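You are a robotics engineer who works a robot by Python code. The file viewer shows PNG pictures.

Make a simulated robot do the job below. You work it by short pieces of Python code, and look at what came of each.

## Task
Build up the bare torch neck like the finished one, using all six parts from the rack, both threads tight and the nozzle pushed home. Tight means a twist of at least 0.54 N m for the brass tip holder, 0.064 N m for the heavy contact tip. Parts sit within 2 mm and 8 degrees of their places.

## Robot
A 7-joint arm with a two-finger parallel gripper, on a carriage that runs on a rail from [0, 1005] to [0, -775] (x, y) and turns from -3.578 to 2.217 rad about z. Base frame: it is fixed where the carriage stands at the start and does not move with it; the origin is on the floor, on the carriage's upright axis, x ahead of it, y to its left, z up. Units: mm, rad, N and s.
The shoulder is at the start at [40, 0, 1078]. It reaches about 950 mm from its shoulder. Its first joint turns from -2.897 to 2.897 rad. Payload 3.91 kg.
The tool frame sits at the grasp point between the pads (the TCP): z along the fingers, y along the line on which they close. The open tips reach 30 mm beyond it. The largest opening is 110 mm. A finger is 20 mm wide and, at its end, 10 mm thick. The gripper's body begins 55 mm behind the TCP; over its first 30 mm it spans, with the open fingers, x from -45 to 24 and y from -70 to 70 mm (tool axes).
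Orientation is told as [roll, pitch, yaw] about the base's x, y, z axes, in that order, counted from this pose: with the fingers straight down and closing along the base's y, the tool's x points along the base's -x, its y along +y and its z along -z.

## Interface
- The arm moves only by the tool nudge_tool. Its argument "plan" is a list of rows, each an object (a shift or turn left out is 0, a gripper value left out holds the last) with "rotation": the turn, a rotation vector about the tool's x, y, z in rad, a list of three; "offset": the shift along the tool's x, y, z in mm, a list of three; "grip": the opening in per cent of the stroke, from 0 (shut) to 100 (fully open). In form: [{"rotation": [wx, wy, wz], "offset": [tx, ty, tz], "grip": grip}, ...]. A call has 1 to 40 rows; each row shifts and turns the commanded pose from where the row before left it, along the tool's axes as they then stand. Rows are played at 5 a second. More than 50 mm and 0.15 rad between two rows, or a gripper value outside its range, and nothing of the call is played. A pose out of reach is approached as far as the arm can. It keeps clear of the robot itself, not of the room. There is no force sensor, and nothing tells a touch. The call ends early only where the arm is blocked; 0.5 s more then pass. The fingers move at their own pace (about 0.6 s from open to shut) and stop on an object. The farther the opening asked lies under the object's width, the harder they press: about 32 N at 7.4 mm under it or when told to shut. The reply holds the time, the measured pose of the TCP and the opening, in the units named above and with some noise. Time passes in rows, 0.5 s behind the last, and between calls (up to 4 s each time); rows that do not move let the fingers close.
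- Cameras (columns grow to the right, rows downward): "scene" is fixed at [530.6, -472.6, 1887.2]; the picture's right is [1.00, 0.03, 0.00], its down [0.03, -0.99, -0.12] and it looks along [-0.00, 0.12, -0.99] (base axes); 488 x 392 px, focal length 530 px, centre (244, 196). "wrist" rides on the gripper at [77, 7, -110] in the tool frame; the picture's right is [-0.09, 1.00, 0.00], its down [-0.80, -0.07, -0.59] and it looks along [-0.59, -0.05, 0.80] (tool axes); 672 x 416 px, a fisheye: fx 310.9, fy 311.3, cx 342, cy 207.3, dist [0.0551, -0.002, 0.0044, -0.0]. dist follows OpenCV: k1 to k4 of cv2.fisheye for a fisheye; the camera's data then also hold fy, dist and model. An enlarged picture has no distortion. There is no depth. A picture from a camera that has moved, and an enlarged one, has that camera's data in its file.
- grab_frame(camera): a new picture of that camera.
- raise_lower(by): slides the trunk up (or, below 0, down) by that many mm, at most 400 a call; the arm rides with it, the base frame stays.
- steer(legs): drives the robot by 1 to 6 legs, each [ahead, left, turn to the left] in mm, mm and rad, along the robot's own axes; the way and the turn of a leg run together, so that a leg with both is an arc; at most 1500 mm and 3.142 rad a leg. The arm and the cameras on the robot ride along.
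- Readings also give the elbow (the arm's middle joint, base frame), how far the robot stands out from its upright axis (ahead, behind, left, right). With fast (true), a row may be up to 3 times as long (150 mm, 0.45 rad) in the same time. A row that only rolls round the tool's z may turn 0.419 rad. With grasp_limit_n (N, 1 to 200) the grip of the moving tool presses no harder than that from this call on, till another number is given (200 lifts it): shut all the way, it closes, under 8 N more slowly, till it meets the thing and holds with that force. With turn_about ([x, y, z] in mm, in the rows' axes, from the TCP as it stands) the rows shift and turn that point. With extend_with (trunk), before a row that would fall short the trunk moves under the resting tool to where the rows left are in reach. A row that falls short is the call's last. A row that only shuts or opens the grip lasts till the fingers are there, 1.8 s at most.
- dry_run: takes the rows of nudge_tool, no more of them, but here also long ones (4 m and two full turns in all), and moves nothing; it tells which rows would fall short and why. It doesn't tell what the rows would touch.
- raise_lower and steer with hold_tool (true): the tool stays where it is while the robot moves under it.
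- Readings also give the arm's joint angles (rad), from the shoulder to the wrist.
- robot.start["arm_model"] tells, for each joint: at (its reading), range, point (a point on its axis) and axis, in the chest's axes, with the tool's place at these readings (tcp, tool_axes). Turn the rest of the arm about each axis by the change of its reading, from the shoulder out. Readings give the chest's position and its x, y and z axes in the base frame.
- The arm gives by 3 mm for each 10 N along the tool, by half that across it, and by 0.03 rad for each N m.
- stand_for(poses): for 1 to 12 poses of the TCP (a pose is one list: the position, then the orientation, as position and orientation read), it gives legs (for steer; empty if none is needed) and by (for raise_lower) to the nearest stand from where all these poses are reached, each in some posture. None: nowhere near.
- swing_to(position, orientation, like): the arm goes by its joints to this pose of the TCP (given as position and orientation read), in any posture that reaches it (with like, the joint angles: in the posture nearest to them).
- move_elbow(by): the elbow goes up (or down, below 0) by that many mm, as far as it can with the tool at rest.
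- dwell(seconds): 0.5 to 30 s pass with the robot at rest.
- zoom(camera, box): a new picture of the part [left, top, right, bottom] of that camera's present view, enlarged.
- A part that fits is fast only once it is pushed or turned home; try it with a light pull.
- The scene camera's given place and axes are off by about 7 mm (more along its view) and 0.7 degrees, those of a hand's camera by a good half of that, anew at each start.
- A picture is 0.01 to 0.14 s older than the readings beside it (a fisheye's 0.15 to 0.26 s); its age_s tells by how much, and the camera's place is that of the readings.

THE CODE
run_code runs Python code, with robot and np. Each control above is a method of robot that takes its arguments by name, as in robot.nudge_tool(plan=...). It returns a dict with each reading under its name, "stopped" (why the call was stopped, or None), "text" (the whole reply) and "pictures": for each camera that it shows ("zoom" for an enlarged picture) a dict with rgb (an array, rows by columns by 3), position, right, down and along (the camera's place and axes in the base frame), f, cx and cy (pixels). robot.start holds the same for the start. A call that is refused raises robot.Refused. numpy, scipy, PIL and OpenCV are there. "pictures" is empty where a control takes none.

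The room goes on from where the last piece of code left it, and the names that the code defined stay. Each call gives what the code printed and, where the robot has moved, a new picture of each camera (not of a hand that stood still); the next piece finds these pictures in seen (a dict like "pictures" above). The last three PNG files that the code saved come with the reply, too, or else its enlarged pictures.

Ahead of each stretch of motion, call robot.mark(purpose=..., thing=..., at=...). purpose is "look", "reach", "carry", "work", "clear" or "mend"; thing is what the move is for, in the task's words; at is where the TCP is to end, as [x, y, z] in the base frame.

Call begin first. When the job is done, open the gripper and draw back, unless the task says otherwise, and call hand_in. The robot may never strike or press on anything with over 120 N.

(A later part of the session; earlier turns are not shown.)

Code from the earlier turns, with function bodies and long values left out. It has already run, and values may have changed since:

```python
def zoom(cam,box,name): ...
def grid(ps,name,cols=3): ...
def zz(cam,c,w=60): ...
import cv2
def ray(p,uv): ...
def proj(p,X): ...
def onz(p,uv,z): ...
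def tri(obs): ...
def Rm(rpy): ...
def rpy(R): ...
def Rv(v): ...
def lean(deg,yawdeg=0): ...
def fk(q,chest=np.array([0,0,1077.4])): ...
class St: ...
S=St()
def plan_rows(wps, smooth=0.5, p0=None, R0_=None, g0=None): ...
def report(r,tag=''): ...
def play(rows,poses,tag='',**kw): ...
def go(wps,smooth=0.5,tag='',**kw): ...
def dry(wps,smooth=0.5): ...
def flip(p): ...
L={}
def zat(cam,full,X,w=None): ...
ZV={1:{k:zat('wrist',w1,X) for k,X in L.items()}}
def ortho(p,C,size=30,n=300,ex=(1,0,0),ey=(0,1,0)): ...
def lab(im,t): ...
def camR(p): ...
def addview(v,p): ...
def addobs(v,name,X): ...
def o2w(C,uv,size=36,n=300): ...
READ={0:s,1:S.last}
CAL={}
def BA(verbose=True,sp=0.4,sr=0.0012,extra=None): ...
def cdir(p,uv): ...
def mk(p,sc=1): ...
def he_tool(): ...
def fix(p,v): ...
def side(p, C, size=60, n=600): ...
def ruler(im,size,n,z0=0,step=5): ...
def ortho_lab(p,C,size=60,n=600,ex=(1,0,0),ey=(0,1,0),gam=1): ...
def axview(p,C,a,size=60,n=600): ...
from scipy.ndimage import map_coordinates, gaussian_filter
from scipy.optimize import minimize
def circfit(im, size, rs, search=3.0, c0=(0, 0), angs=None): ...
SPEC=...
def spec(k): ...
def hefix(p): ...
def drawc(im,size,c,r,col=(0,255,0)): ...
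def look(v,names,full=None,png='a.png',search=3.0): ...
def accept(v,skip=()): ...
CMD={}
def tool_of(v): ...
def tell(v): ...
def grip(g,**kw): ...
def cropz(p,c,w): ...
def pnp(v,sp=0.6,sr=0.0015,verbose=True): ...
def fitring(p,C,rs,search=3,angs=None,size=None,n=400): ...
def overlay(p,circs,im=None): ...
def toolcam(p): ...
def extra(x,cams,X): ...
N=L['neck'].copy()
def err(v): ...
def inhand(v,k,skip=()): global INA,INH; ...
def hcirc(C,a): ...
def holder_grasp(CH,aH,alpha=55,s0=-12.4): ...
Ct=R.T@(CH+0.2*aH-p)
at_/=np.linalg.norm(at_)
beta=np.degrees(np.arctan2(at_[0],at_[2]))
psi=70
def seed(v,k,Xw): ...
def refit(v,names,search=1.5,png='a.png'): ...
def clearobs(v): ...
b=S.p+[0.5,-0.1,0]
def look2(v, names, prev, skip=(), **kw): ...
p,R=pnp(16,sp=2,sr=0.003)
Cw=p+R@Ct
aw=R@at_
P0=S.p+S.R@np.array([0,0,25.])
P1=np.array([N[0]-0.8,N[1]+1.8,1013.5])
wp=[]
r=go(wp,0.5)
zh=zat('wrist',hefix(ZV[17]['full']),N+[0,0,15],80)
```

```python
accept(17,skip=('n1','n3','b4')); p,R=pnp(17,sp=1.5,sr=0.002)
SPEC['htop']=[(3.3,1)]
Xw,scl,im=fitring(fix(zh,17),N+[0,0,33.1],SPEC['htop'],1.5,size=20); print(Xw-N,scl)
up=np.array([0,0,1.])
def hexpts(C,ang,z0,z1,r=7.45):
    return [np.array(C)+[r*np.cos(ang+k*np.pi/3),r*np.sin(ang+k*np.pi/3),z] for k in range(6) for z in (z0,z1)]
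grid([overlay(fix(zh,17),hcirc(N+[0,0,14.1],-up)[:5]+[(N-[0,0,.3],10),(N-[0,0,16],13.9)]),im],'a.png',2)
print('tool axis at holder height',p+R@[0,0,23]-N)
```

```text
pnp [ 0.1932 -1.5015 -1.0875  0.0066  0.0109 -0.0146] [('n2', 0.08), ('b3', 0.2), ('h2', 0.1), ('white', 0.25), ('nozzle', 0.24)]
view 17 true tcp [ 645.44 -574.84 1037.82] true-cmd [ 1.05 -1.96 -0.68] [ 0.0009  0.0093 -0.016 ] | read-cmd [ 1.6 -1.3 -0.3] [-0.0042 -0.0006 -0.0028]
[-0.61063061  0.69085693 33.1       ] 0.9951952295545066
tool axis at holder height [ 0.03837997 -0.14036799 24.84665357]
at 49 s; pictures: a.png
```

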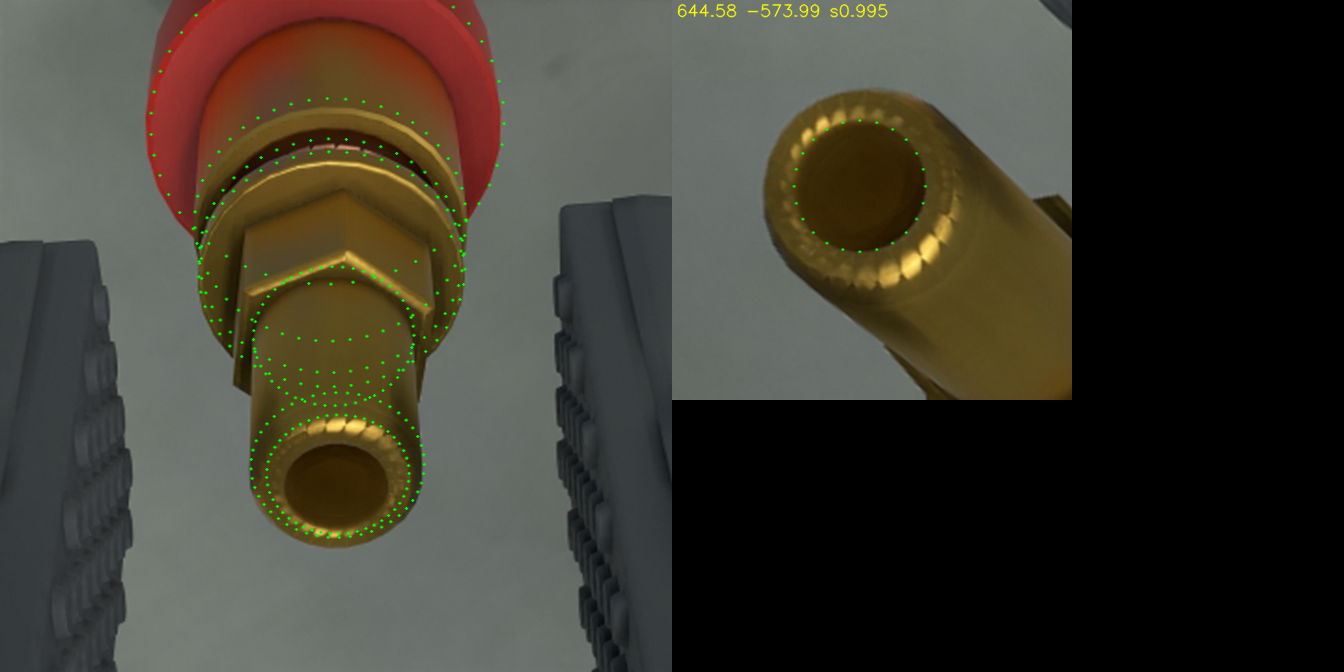

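```python
for k in ZV[17]: print(k,ZV[17][k]['position'],ZV[17][k]['along'],ZV[17][k]['age_s'])
L['n4']=L['n2']+L['n3']-L['n1']
look(18,['n2','n4','b3','b2','h2','white','nozzle'])
for k in ZV[18]: print(k,ZV[18][k]['position'],ZV[18][k]['along'],ZV[18][k]['age_s'])
accept(18); p,R=pnp(18,sp=1.5,sr=0.002)
zh=zat('wrist',fix(ZV[18]['full'],18),N+[0,0,15],80)
Xw,scl,im=fitring(fix(zh,18),N+[0,0,33.1],SPEC['htop'],1.5,size=20); print(Xw-N,scl)
grid([overlay(fix(zh,18),hcirc(N+[0,0,14.1],-up)[:5]+[(N-[0,0,.3],10),(N-[0,0,16],13.9)]),im],'b.png',2)
print('tool axis at holder height',p+R@[0,0,23]-N)
```

```text
full [ 703.1 -626.5 1147.9] [-0.4399  0.3952 -0.8064] 0.175
n1 [ 703.1 -626.5 1147.9] [-0.4399  0.3952 -0.8064] 0.175
n2 [ 703.1 -626.5 1147.9] [-0.4399  0.3952 -0.8064] 0.175
n3 [ 703.1 -626.5 1147.9] [-0.4399  0.3952 -0.8064] 0.175
b4 [ 703.1 -626.5 1147.9] [-0.4399  0.3952 -0.8064] 0.175
b3 [ 703.1 -626.5 1147.9] [-0.4399  0.3952 -0.8064] 0.175
h2 [ 703.1 -626.5 1147.9] [-0.4399  0.3952 -0.8064] 0.175
white [ 703.1 -626.5 1147.9] [-0.4399  0.3952 -0.8064] 0.175
nozzle [ 703.1 -626.5 1147.9] [-0.4399  0.3952 -0.8064] 0.175
full [ 703.1 -626.5 1147.9] [-0.4399  0.3952 -0.8064] 0.175
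n2 [ 703.1 -626.5 1147.9] [-0.4399  0.3952 -0.8064] 0.175
n4 [ 703.1 -626.5 1147.9] [-0.4399  0.3952 -0.8064] 0.175
b3 [ 703.1 -626.5 1147.9] [-0.4399  0.3952 -0.8064] 0.175
b2 [ 703.1 -626.5 1147.9] [-0.4399  0.3952 -0.8064] 0.175
h2 [ 703.1 -626.5 1147.9] [-0.4399  0.3952 -0.8064] 0.175
white [ 703.1 -626.5 1147.9] [-0.4399  0.3952 -0.8064] 0.175
nozzle [ 703.1 -626.5 1147.9] [-0.4399  0.3952 -0.8064] 0.175
pnp [-0.291  -2.007  -1.4512  0.0082  0.0099 -0.0153] [('n2', 0.11), ('n4', 0.11), ('b3', 0.12), ('b2', 0.08), ('h2', 0.07), ('white', 0.18), ('nozzle', 0.26)]
view 18 true tcp [ 645.11 -575.11 1037.48] true-cmd [ 0.72 -2.23 -1.02] [ 0.0025  0.0084 -0.0167] | read-cmd [ 1.6 -1.3 -0.3] [-0.0042 -0.0006 -0.0028]
[-0.75246512  0.29854732 33.1       ] 0.9929864462697666
tool axis at holder height [-0.26902782 -0.37004828 24.51140663]
at 49 s; pictures: a.png, b.png
```

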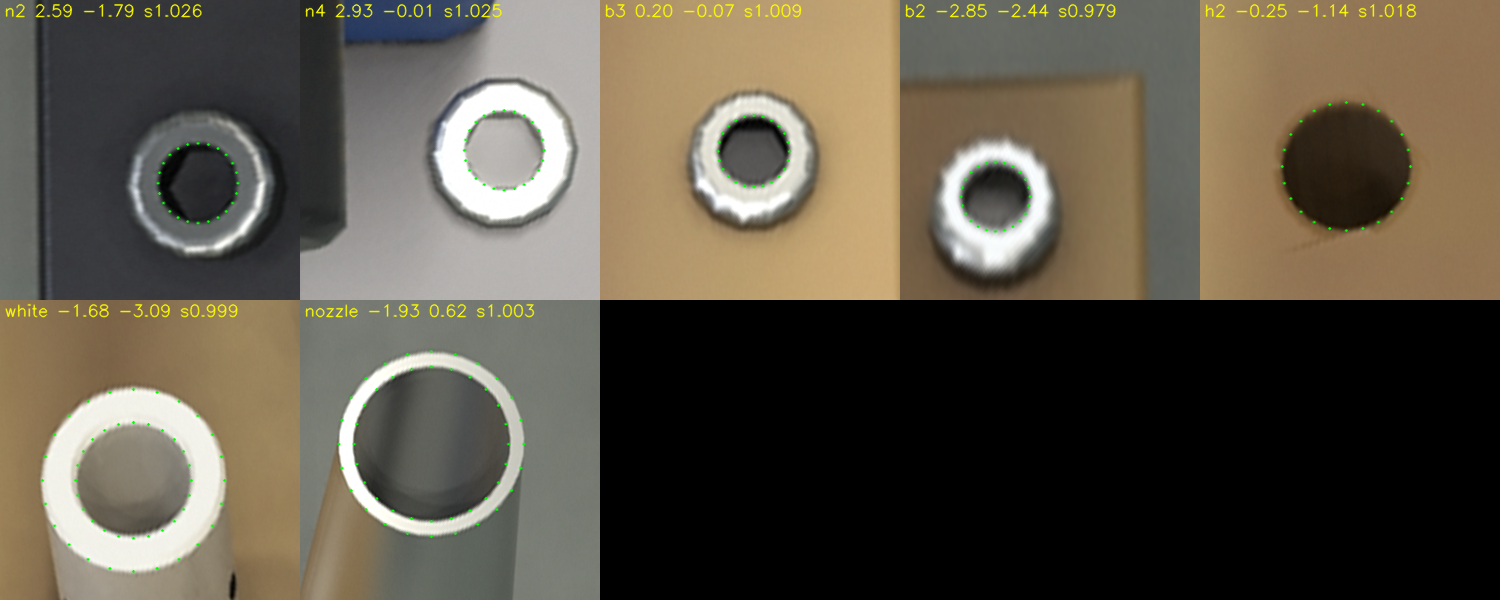

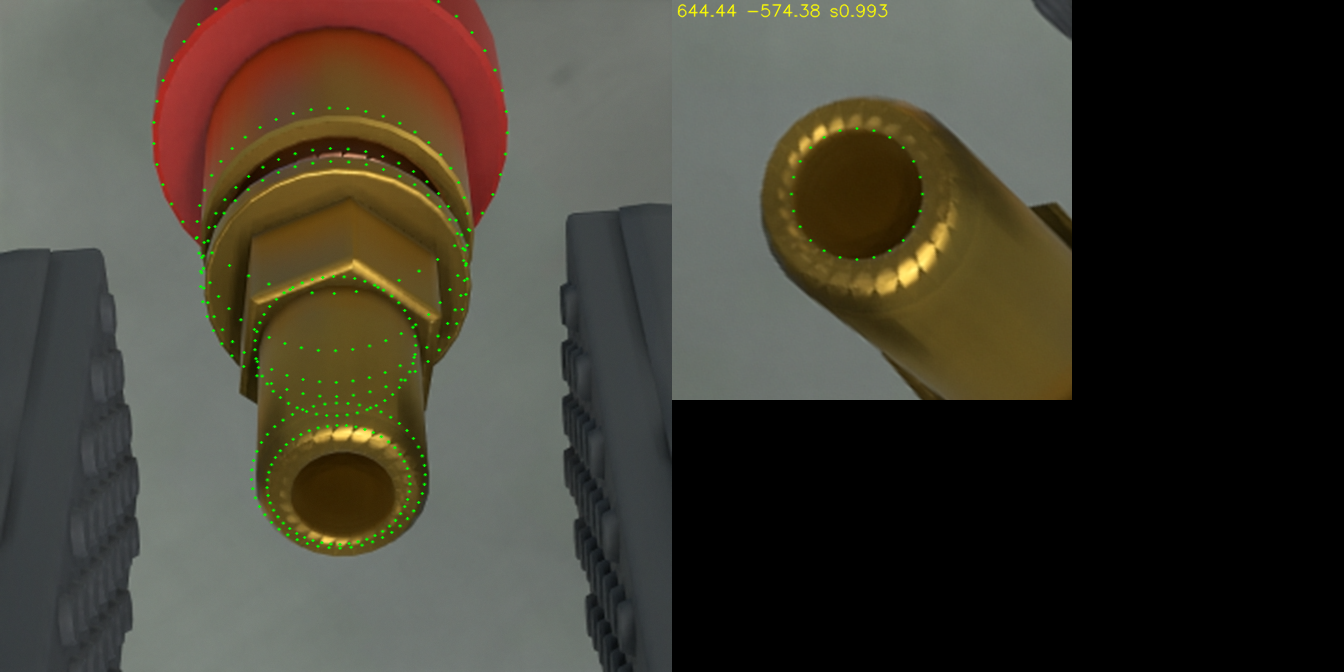

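```python
def fingercheck(full,w):
    out=[]
    for sy in(-1,1):
        Xc=np.array([9.45,sy*(w/2+1.1),30]); z=zz('wrist',proj(toolcam(full),Xc),40); im=mk(z)['rgb']
        u,v=proj(toolcam(z),Xc); cv2.drawMarker(im,(int(u),int(v)),(0,255,0),cv2.MARKER_CROSS,14,1); out.append({'rgb':im})
    return out
o=fingercheck(ZV[18]['full'],28.6)
a_=ZV[18]['full']['rgb']; b_=ZV[12]['full']['rgb']
grid(o,'a.png',2)
grid([{'rgb':cv2.resize(x[230:416,100:620],None,fx=2.5,fy=2.5,interpolation=cv2.INTER_CUBIC)} for x in(a_,b_)],'b.png',1)
```

```text
at 49 s; pictures: a.png, b.png
```

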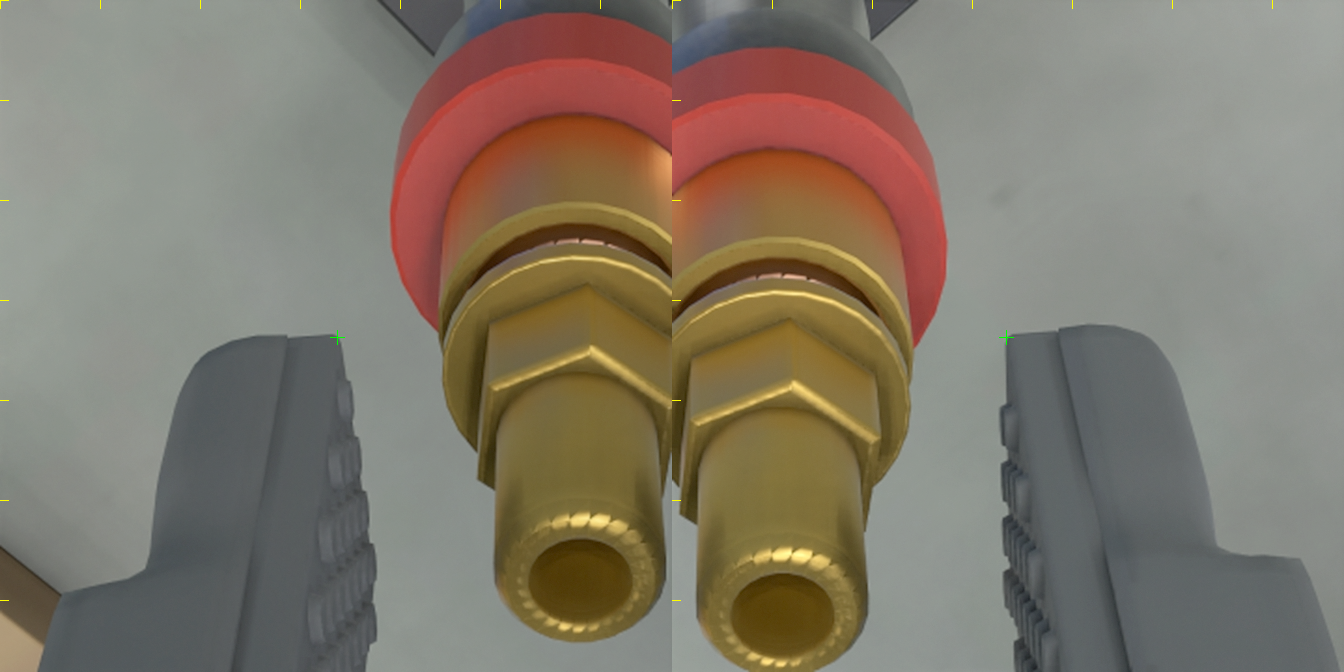

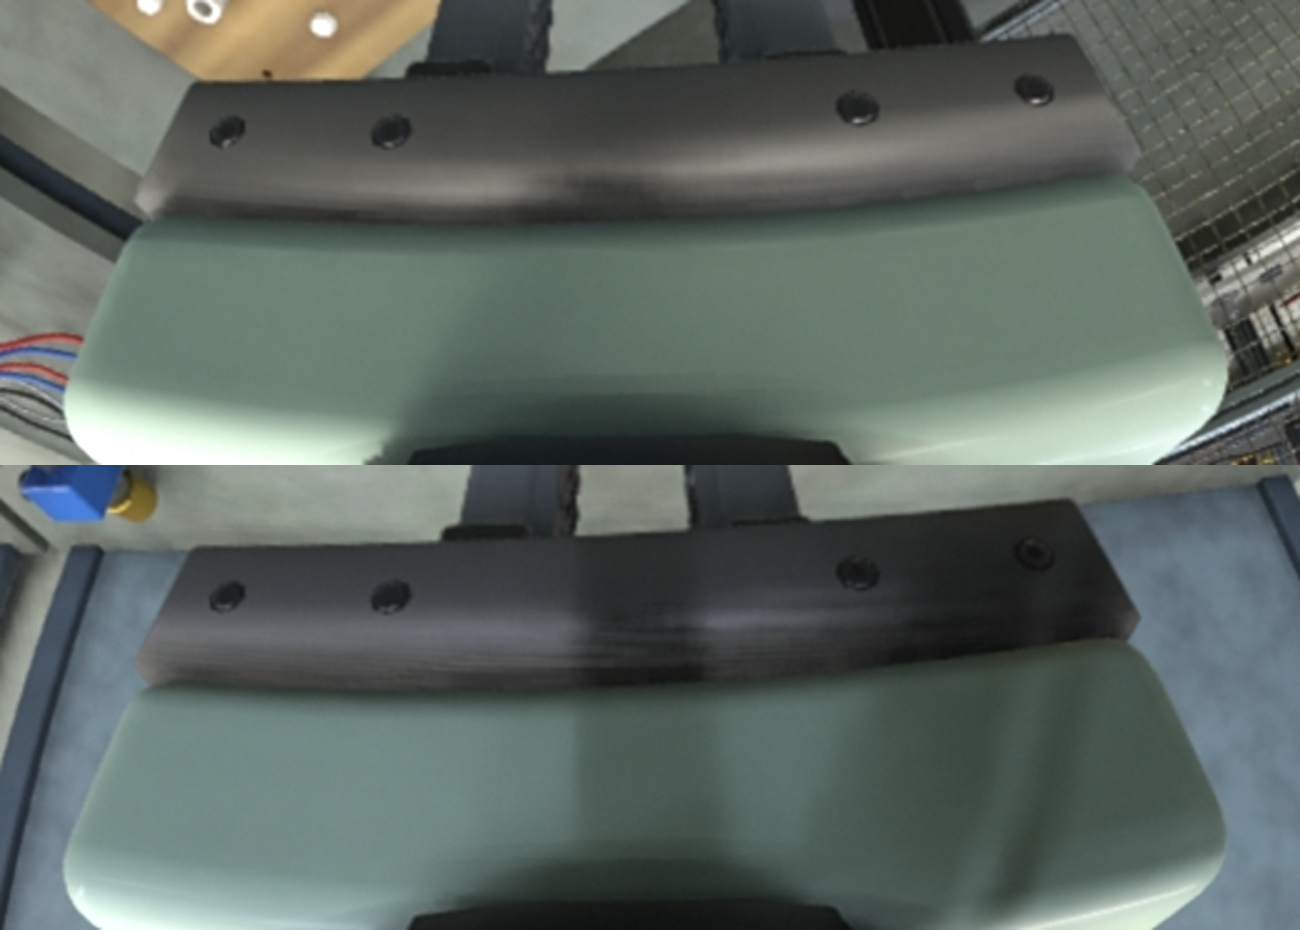

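```python
r=robot.dwell(seconds=0.5); report(r)
look(19,['n2','n4','b3','b2','h2','white','nozzle'])
accept(19); p,R=pnp(19,sp=1.5,sr=0.002)
zh=zat('wrist',fix(ZV[19]['full'],19),N+[0,0,15],80)
Xw,scl,im=fitring(fix(zh,19),N+[0,0,33.1],SPEC['htop'],1.5,size=20); print(Xw-N,scl)
grid([overlay(fix(zh,19),hcirc(N+[0,0,14.1],-up)[:5]+[(N-[0,0,.3],10),(N-[0,0,16],13.9)]),im],'b.png',2)
print('tool axis at holder height',p+R@[0,0,23]-N)
```

```text
t 49.1 pos [646.1, -574.2, 1038.3] rpy [0.003, 0.001, 2.491] w 29.0 | err [ 1.7 -1.3 -0.2] [-0.003   0.001  -0.0048] | q [0.412, 0.717, 0.358, 1.271, -0.255, 1.197, -2.534] stopped None
pnp [-2.733e-01  1.957e-01 -7.402e-01 -5.000e-04  2.700e-03  5.000e-04] [('n2', 0.07), ('n4', 0.06), ('b3', 0.03), ('b2', 0.16), ('h2', 0.02), ('white', 0.05), ('nozzle', 0.12)]
view 19 true tcp [ 645.15 -574.99 1037.38] true-cmd [ 0.76 -2.11 -1.12] [-0.0054  0.0014 -0.0027] | read-cmd [ 1.7 -1.3 -0.2] [-0.003   0.001  -0.0048]
[-2.68643311e-01 -3.13239543e-02  3.31000000e+01] 0.9919481405130164
tool axis at holder height [-0.07054282 -0.43602177 24.40853262]
at 49 s; pictures: scene, wrist, a.png, b.png
```

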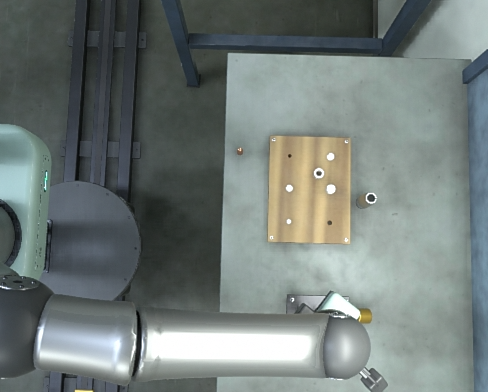

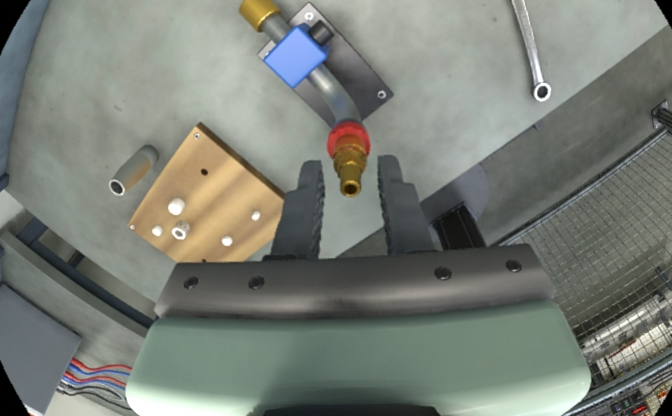

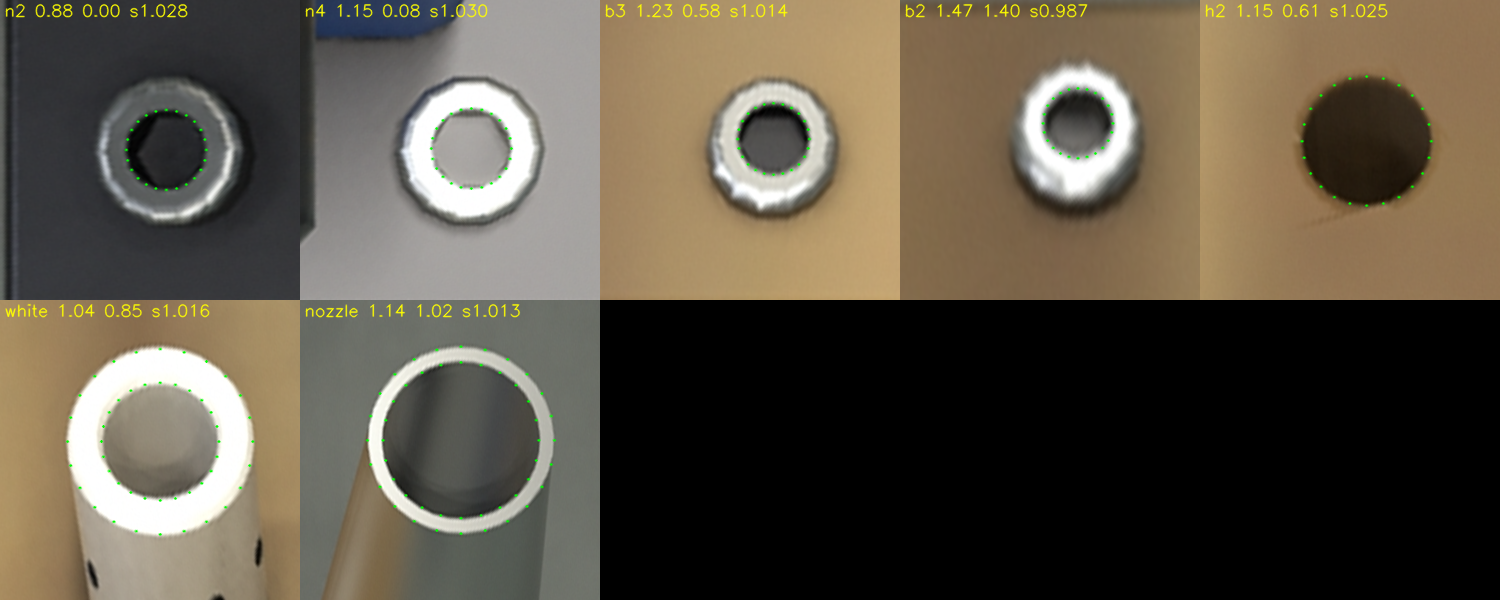

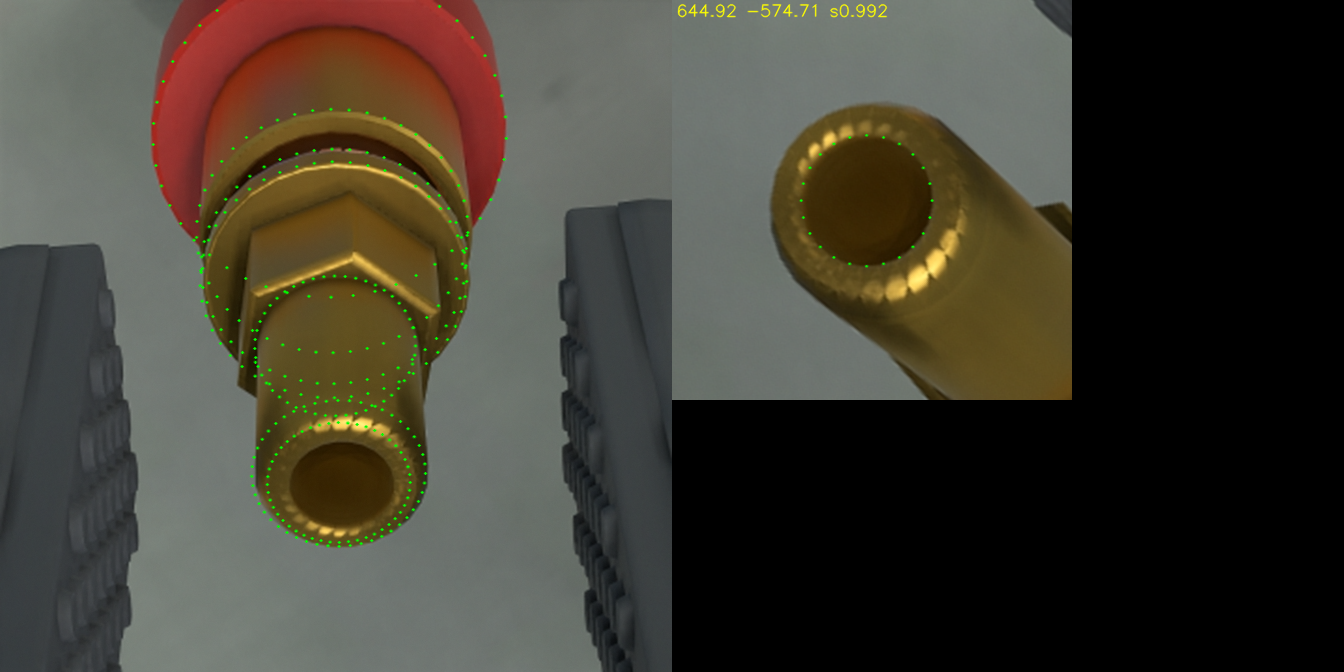

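```python
def rowplay(rows,tag='',**kw):
    p,R,g=S.p.copy(),S.R.copy(),S.g; poses=[]
    for w in rows:
        p=p+R@np.array(w.get('offset',[0,0,0]),float); R=R@Rv(w.get('rotation',[0,0,0])); g=w.get('grip',g); poses.append((p,R,g))
    return play(rows,poses,tag,**kw)
def rollrows(ang,mx=0.41):
    n=int(np.ceil(abs(ang)/mx))+1
    if n<=2: return [{'rotation':[0,0,ang/2]}]*2
    w=np.ones(n); w[0]=w[-1]=0.5; w=w/w.sum()*ang
    return [{'rotation':[0.,0.,float(x)]} for x in w]
def shift(d,g=None):
    row={'offset':[float(x) for x in S.R.T@np.array(d,float)]}
    if g is not None: row['grip']=g
    return row
HOLD=[{'offset':[0,0,0]}]*2
def go(wps,smooth=0.5,tag='',hold=2,**kw):
    rows,poses=plan_rows(wps,smooth); rows+=[{'offset':[0,0,0]}]*hold; poses+=[poses[-1]]*hold
    return play(rows,poses,tag,**kw)
robot.mark(purpose='work',thing='brass tip holder',at=[645.2,-574.7,1036.0])
r=rowplay([shift([0.05,0.4,0],14),{'grip':0},{'offset':[0,0,2.0]}]+rollrows(5.3)+HOLD)
look(20,['n1','n2','n4','b3','b4','b2','h2','white','nozzle'])
zh=zat('wrist',hefix(ZV[20]['full']),N+[0,0,15],80); grid([zh],'b.png',1)
```

```text
t 53.5 pos [646.6, -573.8, 1035.5] rpy [0.001, 0.001, -2.818] w 9.8 | err [ 2.2 -1.3 -1. ] [-0.0006 -0.0013 -0.0138] | q [-0.239, 0.819, -0.789, 1.276, 0.574, 1.269, 2.265] stopped None
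at 54 s; pictures: scene, wrist, a.png, b.png
```

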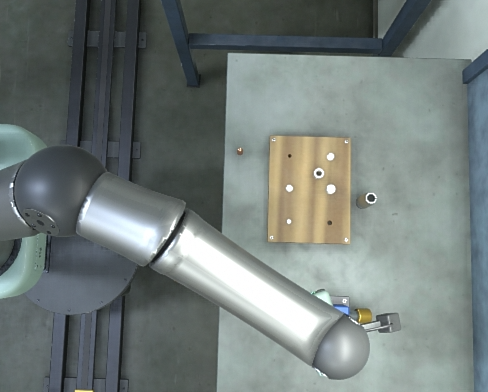

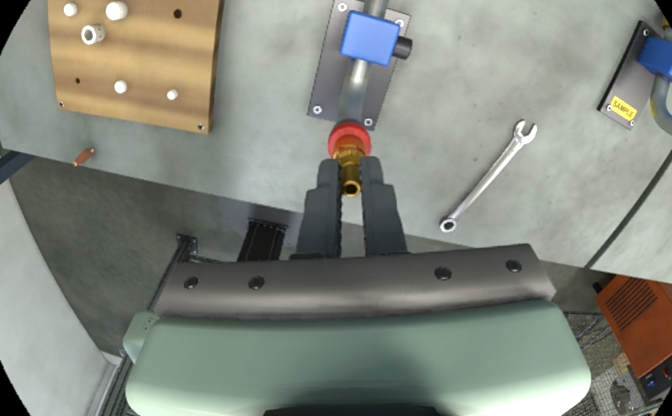

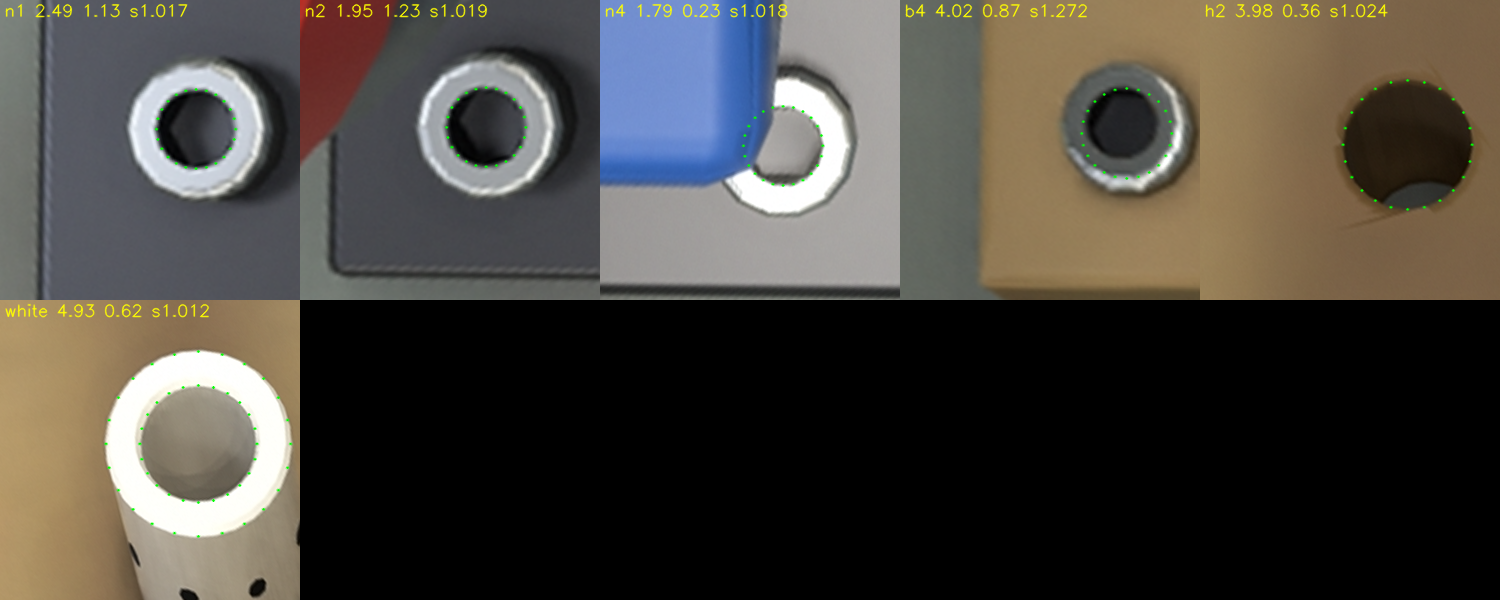

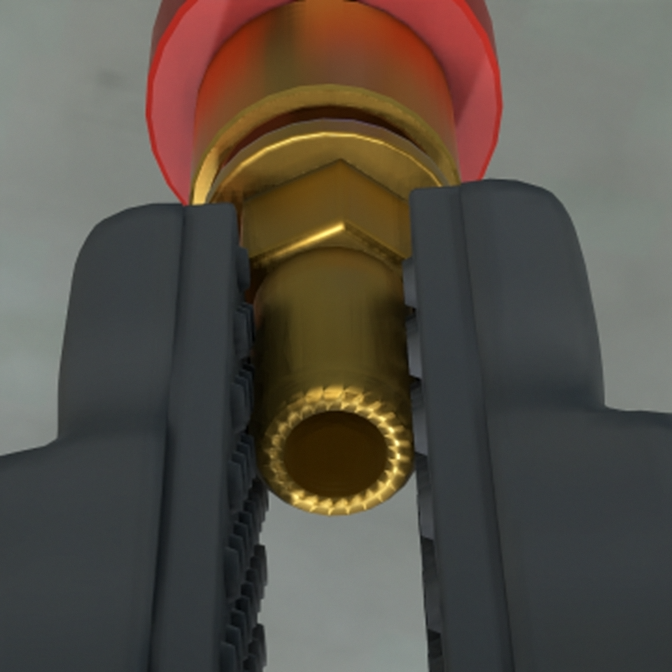

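```python
def solve(v,names,skip=(),png='a.png'):
    accept(v,skip=skip); pnp(v,sp=2,sr=0.006,verbose=False)
    refit(v,names,search=1.0,png=png); clearobs(v); accept(v); return pnp(v,sp=2,sr=0.006)
def topz(q,z0,rs,search=1.5,size=20):
    Xw,scl,im=fitring(q,[N[0],N[1],z0],rs,search,size=size)
    o=np.array(q['position']); d=Xw-o; t=((N-o)[:2]@d[:2])/(d[:2]@d[:2]); Xq=o+d*t
    return Xq[2],np.round((Xq-N)[:2],2),scl,im
p,R=solve(20,['n1','n2','b4','b1','h2','white','tip'],skip=('b4',))
o=topz(fix(zh,20),1022,SPEC['htop']); print(o[:3])
grid([overlay(fix(zh,20),hcirc(np.array([N[0],N[1],o[0]-19]),-up)[:5]+[(N-[0,0,.3],10),(N-[0,0,16],13.9)]),o[3]],'b.png',2)
```

```text
view 20 true tcp [ 644.76 -574.81 1036.14] true-cmd [ 0.31 -2.32 -0.36] [-0.0019 -0.0038 -0.0017] | read-cmd [ 2.2 -1.3 -1. ] [-0.0006 -0.0013 -0.0138]
pnp [-1.5562e+00  4.2620e-01  1.5210e-01 -1.5000e-03  2.6000e-03  1.0800e-02] [('n1', 0.01), ('n2', 0.02), ('b4', 0.03), ('b1', 0.05), ('h2', 0.04), ('white', 0.03), ('tip', 0.04)]
view 20 true tcp [ 645.08 -574.69 1036.17] true-cmd [ 0.64 -2.21 -0.33] [-0.0023 -0.0021 -0.0015] | read-cmd [ 2.2 -1.3 -1. ] [-0.0006 -0.0013 -0.0138]
(np.float64(1022.7415862184653), array([ 0.05, -0.18]), np.float64(1.0500668597862781))
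at 54 s; pictures: a.png, b.png
```

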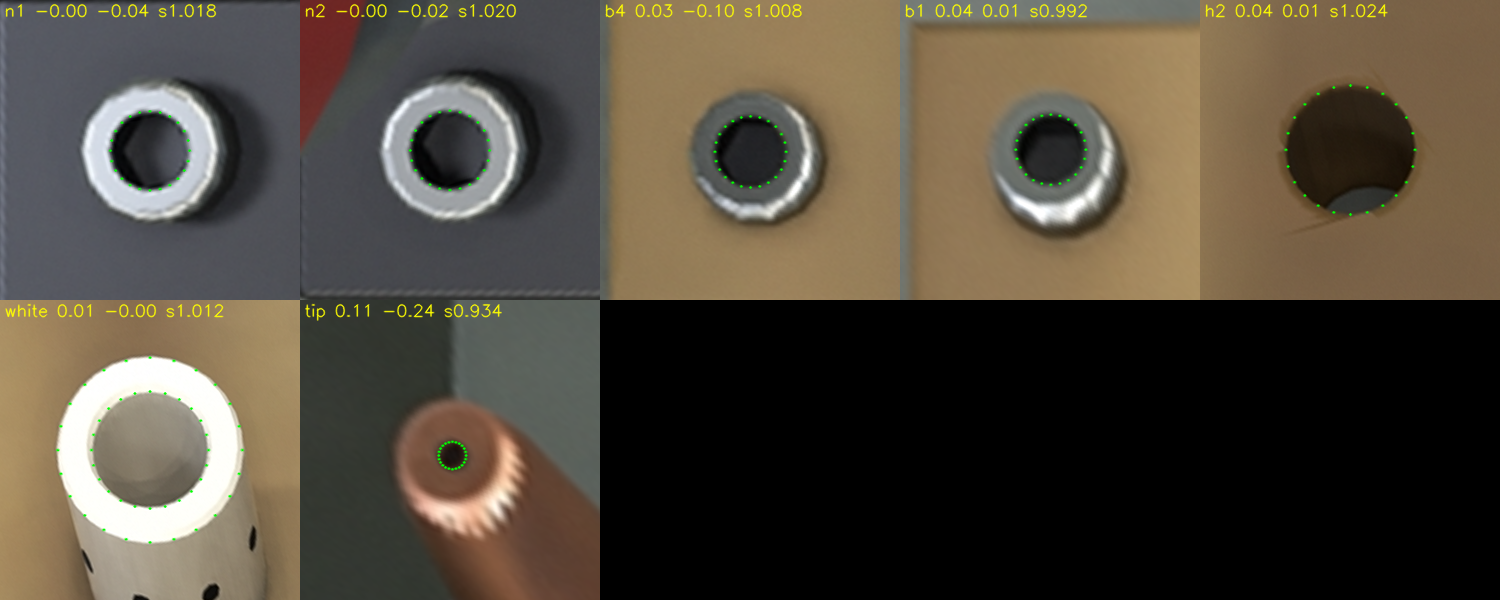

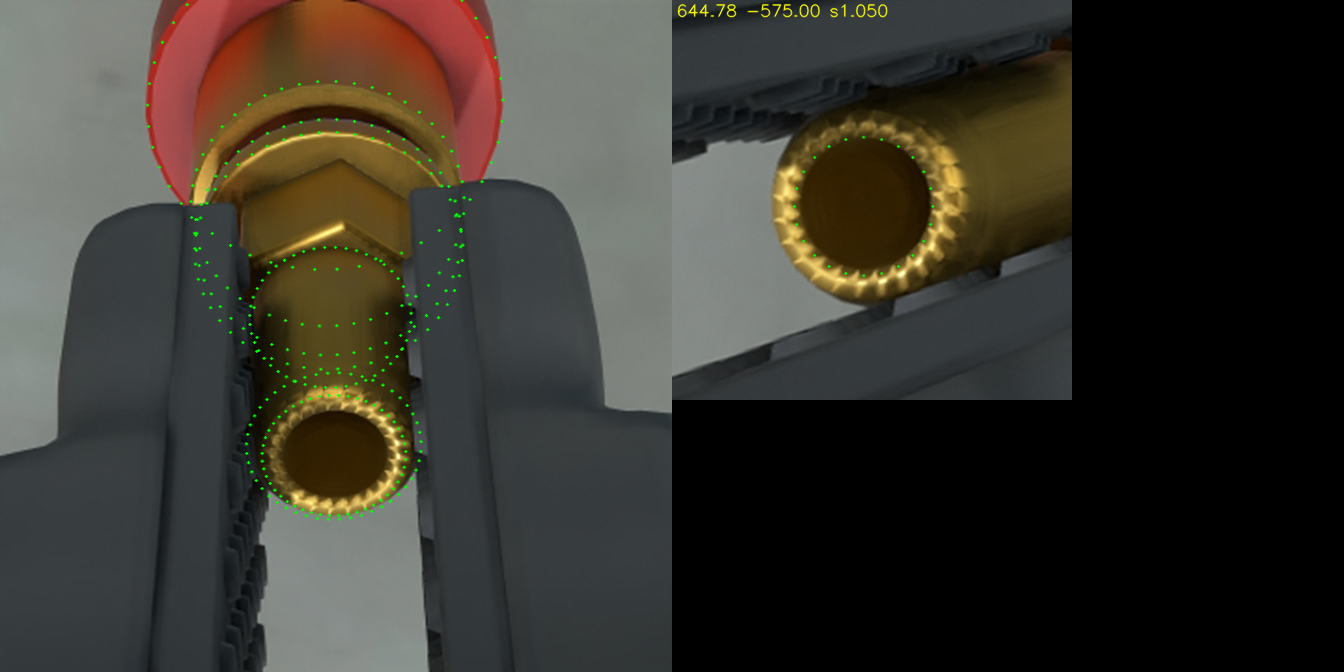

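```python
def cycle(back,fwd,push,op=20,lift=0.0,cl=0,hold=False,**kw):
    rows=[{'grip':op}]+([{'offset':[0,0,-lift]}] if lift else [])+rollrows(-back)+[{'grip':cl},{'offset':[0,0,push]}]+rollrows(fwd)+(HOLD if hold else [])
    return rowplay(rows,**kw)
r=cycle(5.45,5.6,1.1,lift=0.9)
if not r['stopped']: r=cycle(5.6,5.6,1.1,hold=True)
look(21,['n1','n2','b4','b1','h2','white'],search=4.5)
p,R=solve(21,['n1','n2','b4','b1','h2','white'])
zh=zat('wrist',fix(ZV[21]['full'],21),N+[0,0,15],80)
o=topz(fix(zh,21),1020,SPEC['htop']); print(o[:3])
grid([overlay(fix(zh,21),hcirc(np.array([N[0],N[1],o[0]-19]),-up)[:5]+[(N-[0,0,.3],10),(N-[0,0,16],13.9)]),o[3]],'b.png',2)
```

```text
t 62.1 pos [646.2, -573.2, 1035.1] rpy [0.001, 0.0, -2.964] w 9.8 | err [ 1.8 -0.7 -1.2] [-0.001  -0.0002 -0.0098] | q [-0.248, 0.827, -0.81, 1.278, 0.59, 1.276, 2.4] stopped None
 t 70.1 pos [646.5, -573.1, 1035.5] rpy [-0.001, -0.001, -2.967] w 9.9 | err [ 2.1 -0.6  0.3] [ 0.0008  0.0012 -0.0128] | q [-0.248, 0.829, -0.808, 1.276, 0.59, 1.276, 2.407] stopped None
view 21 true tcp [ 644.64 -574.78 1034.84] true-cmd [ 0.2  -2.3  -0.36] [-0.0012  0.0005 -0.012 ] | read-cmd [ 2.1 -0.6  0.3] [ 0.0008  0.0012 -0.0128]
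pnp [ 0.1158  0.041  -0.7246 -0.0009  0.0019 -0.0013] [('n1', 0.02), ('n2', 0.01), ('b4', 0.06), ('b1', 0.03), ('h2', 0.07), ('white', 0.05)]
view 21 true tcp [ 644.64 -574.78 1034.84] true-cmd [ 0.2  -2.3  -0.36] [-0.0012  0.0005 -0.012 ] | read-cmd [ 2.1 -0.6  0.3] [ 0.0008  0.0012 -0.0128]
(np.float64(1020.5229647419736), array([ 0.03, -0.21]), np.float64(1.0557532356140322))
at 70 s; pictures: scene, wrist, a.png, b.png
```

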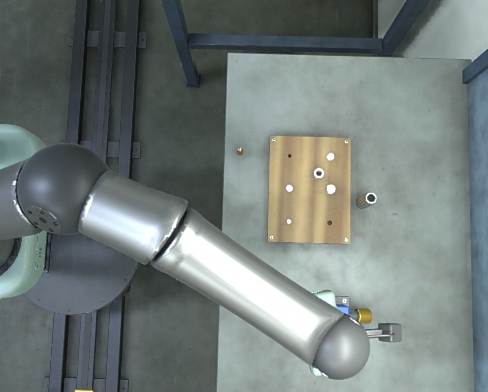

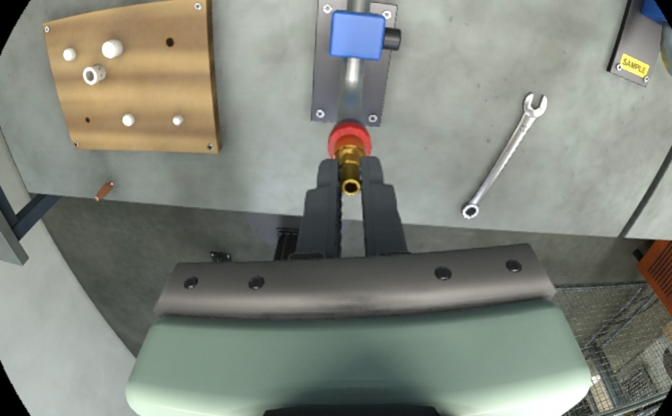

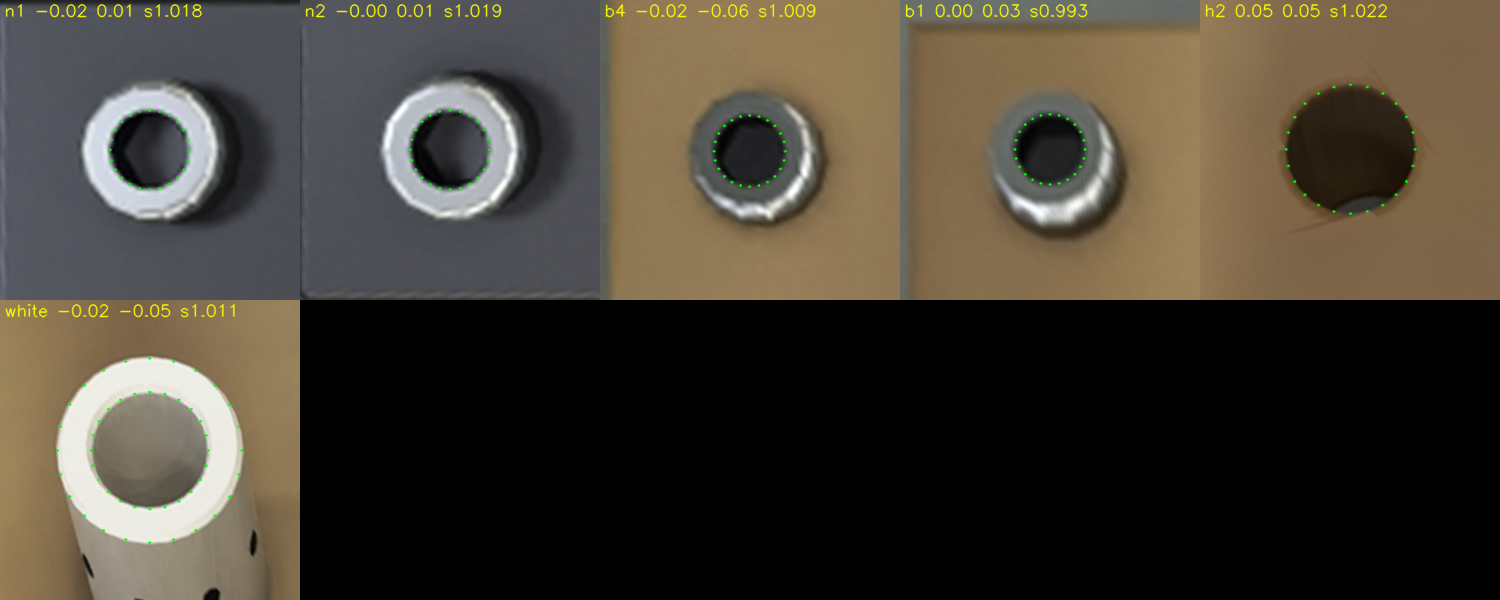

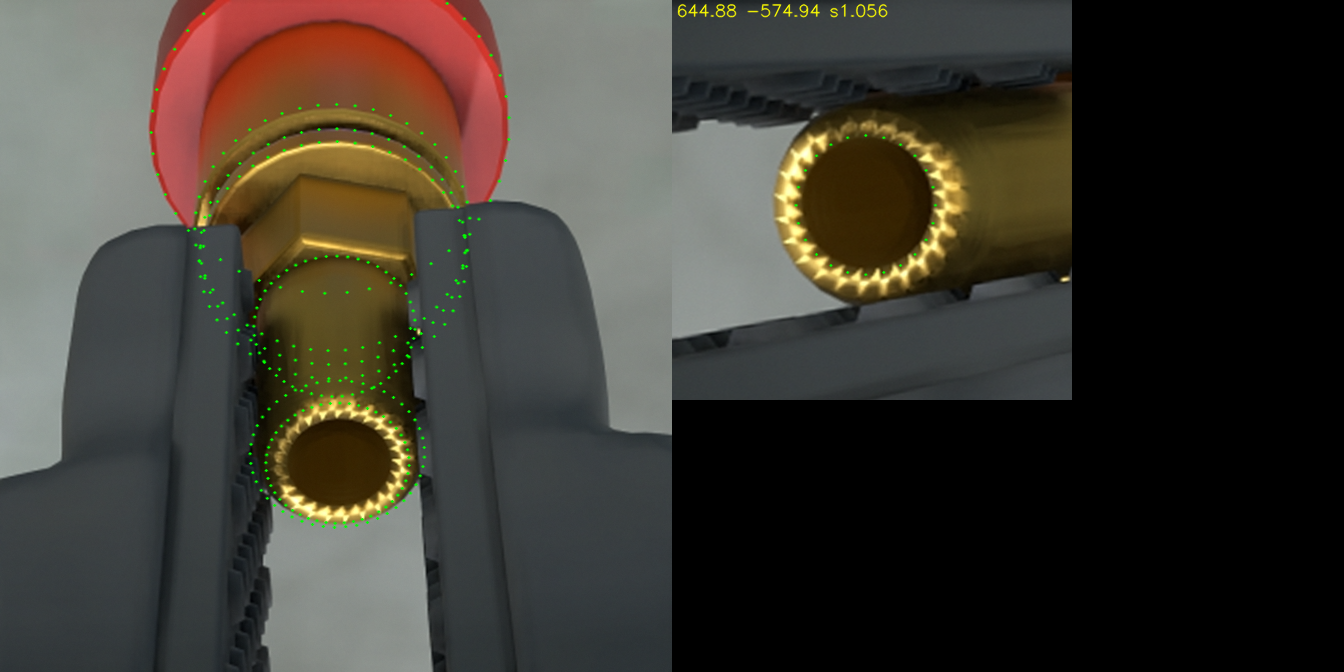

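```python
def hexfit(q,ztop,lim=55,a0=None):
    # angle of a hex corner (mod 60 deg) from the near top and foot edges
    g=np.stack([gaussian_filter(q['rgb'][...,c].astype(float),1.2) for c in range(3)]); G=np.sqrt((np.gradient(g,axis=1)**2+np.gradient(g,axis=2)**2).sum(0))
    caz=np.arctan2(*(np.array(q['position'])-N)[1::-1])
    def pts(a,dz,dx=0):
        ph=caz+np.radians(np.linspace(-lim,lim,80)); rel=(ph-a)%(np.pi/3)-np.pi/6; rr=6.5/np.cos(rel)
        return np.vstack([np.c_[N[0]+rr*np.cos(ph)-dx*np.sin(caz),N[1]+rr*np.sin(ph)+dx*np.cos(caz),np.full(80,z+dz)] for z in (ztop-17.1,ztop-26)])
    def sc_(x):
        uv=proj(q,pts(*x)); return -np.sqrt(map_coordinates(G,[uv[:,1]-.5,uv[:,0]-.5],order=1)).mean()
    best=min((sc_((a,dz,0)),a,dz) for a in np.radians(np.arange(0,60,2)) for dz in np.arange(-1,1.01,.2))
    o=minimize(sc_,[best[1],best[2],0],method='Nelder-Mead',options=dict(initial_simplex=np.array([best[1],best[2],0])+np.vstack([np.zeros(3),np.diag([.03,.15,.1])])))
    im=q['rgb'].copy()
    for u,v in proj(q,pts(*o.x))[::2]: cv2.circle(im,(int((u-.5)*16),int((v-.5)*16)),14,(0,255,0),-1,cv2.LINE_AA,4)
    return np.degrees(o.x[0])%60,o.x[1],o.x[2],{'rgb':im}
hx=hexfit(fix(zh,21),o[0]); print(hx[:3]); HEX={21:hx[0]}
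r=cycle(5.6,5.6,1.1,hold=True)
def measure(v,names,z0):
    look(v,names,search=4.5); p,R=solve(v,names)
    zh=zat('wrist',fix(ZV[v]['full'],v),N+[0,0,15],80); ZV[v]['zh']=zh
    o=topz(fix(zh,v),z0,SPEC['htop']); h=hexfit(fix(zh,v),o[0]); HEX[v]=h[0]; print('top',o[:3],'hex',h[:3]); return o,h
o,hx2=measure(22,['n1','n2','b4','b1','h2','white'],1019.4)
grid([hx[3],hx2[3]],'b.png',2); print('expected',(HEX[21]-np.degrees(5.6))%60)
```

```text
(np.float64(25.040829703774307), np.float64(0.5353270255247212), np.float64(0.10499603362358662))
 t 78.1 pos [646.5, -573.5, 1035.6] rpy [0.001, 0.001, -2.965] w 9.9 | err [ 2.1 -1.   1.5] [-0.0008 -0.0012 -0.0108] | q [-0.26, 0.84, -0.834, 1.278, 0.611, 1.279, 2.393] stopped None
view 22 true tcp [ 644.71 -574.76 1033.89] true-cmd [ 0.27 -2.28 -0.21] [-0.0028 -0.0003 -0.0101] | read-cmd [ 2.1 -1.   1.5] [-0.0008 -0.0012 -0.0108]
pnp [-2.160e-02  1.017e-01 -9.156e-01 -6.000e-04  5.000e-04  9.000e-04] [('n1', 0.01), ('n2', 0.01), ('b4', 0.04), ('b1', 0.05), ('h2', 0.07), ('white', 0.07)]
view 22 true tcp [ 644.72 -574.76 1033.89] true-cmd [ 0.28 -2.28 -0.21] [-0.0028 -0.0003 -0.0101] | read-cmd [ 2.1 -1.   1.5] [-0.0008 -0.0012 -0.0108]
top (np.float64(1019.3847378573388), array([ 0.03, -0.22]), np.float64(1.0490961172854947)) hex (np.float64(3.977927250325997), np.float64(0.7788618649496396), np.float64(-0.03696988130947691))
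expected 4.184464430513344
at 78 s; pictures: scene, wrist, a.png, b.png
```

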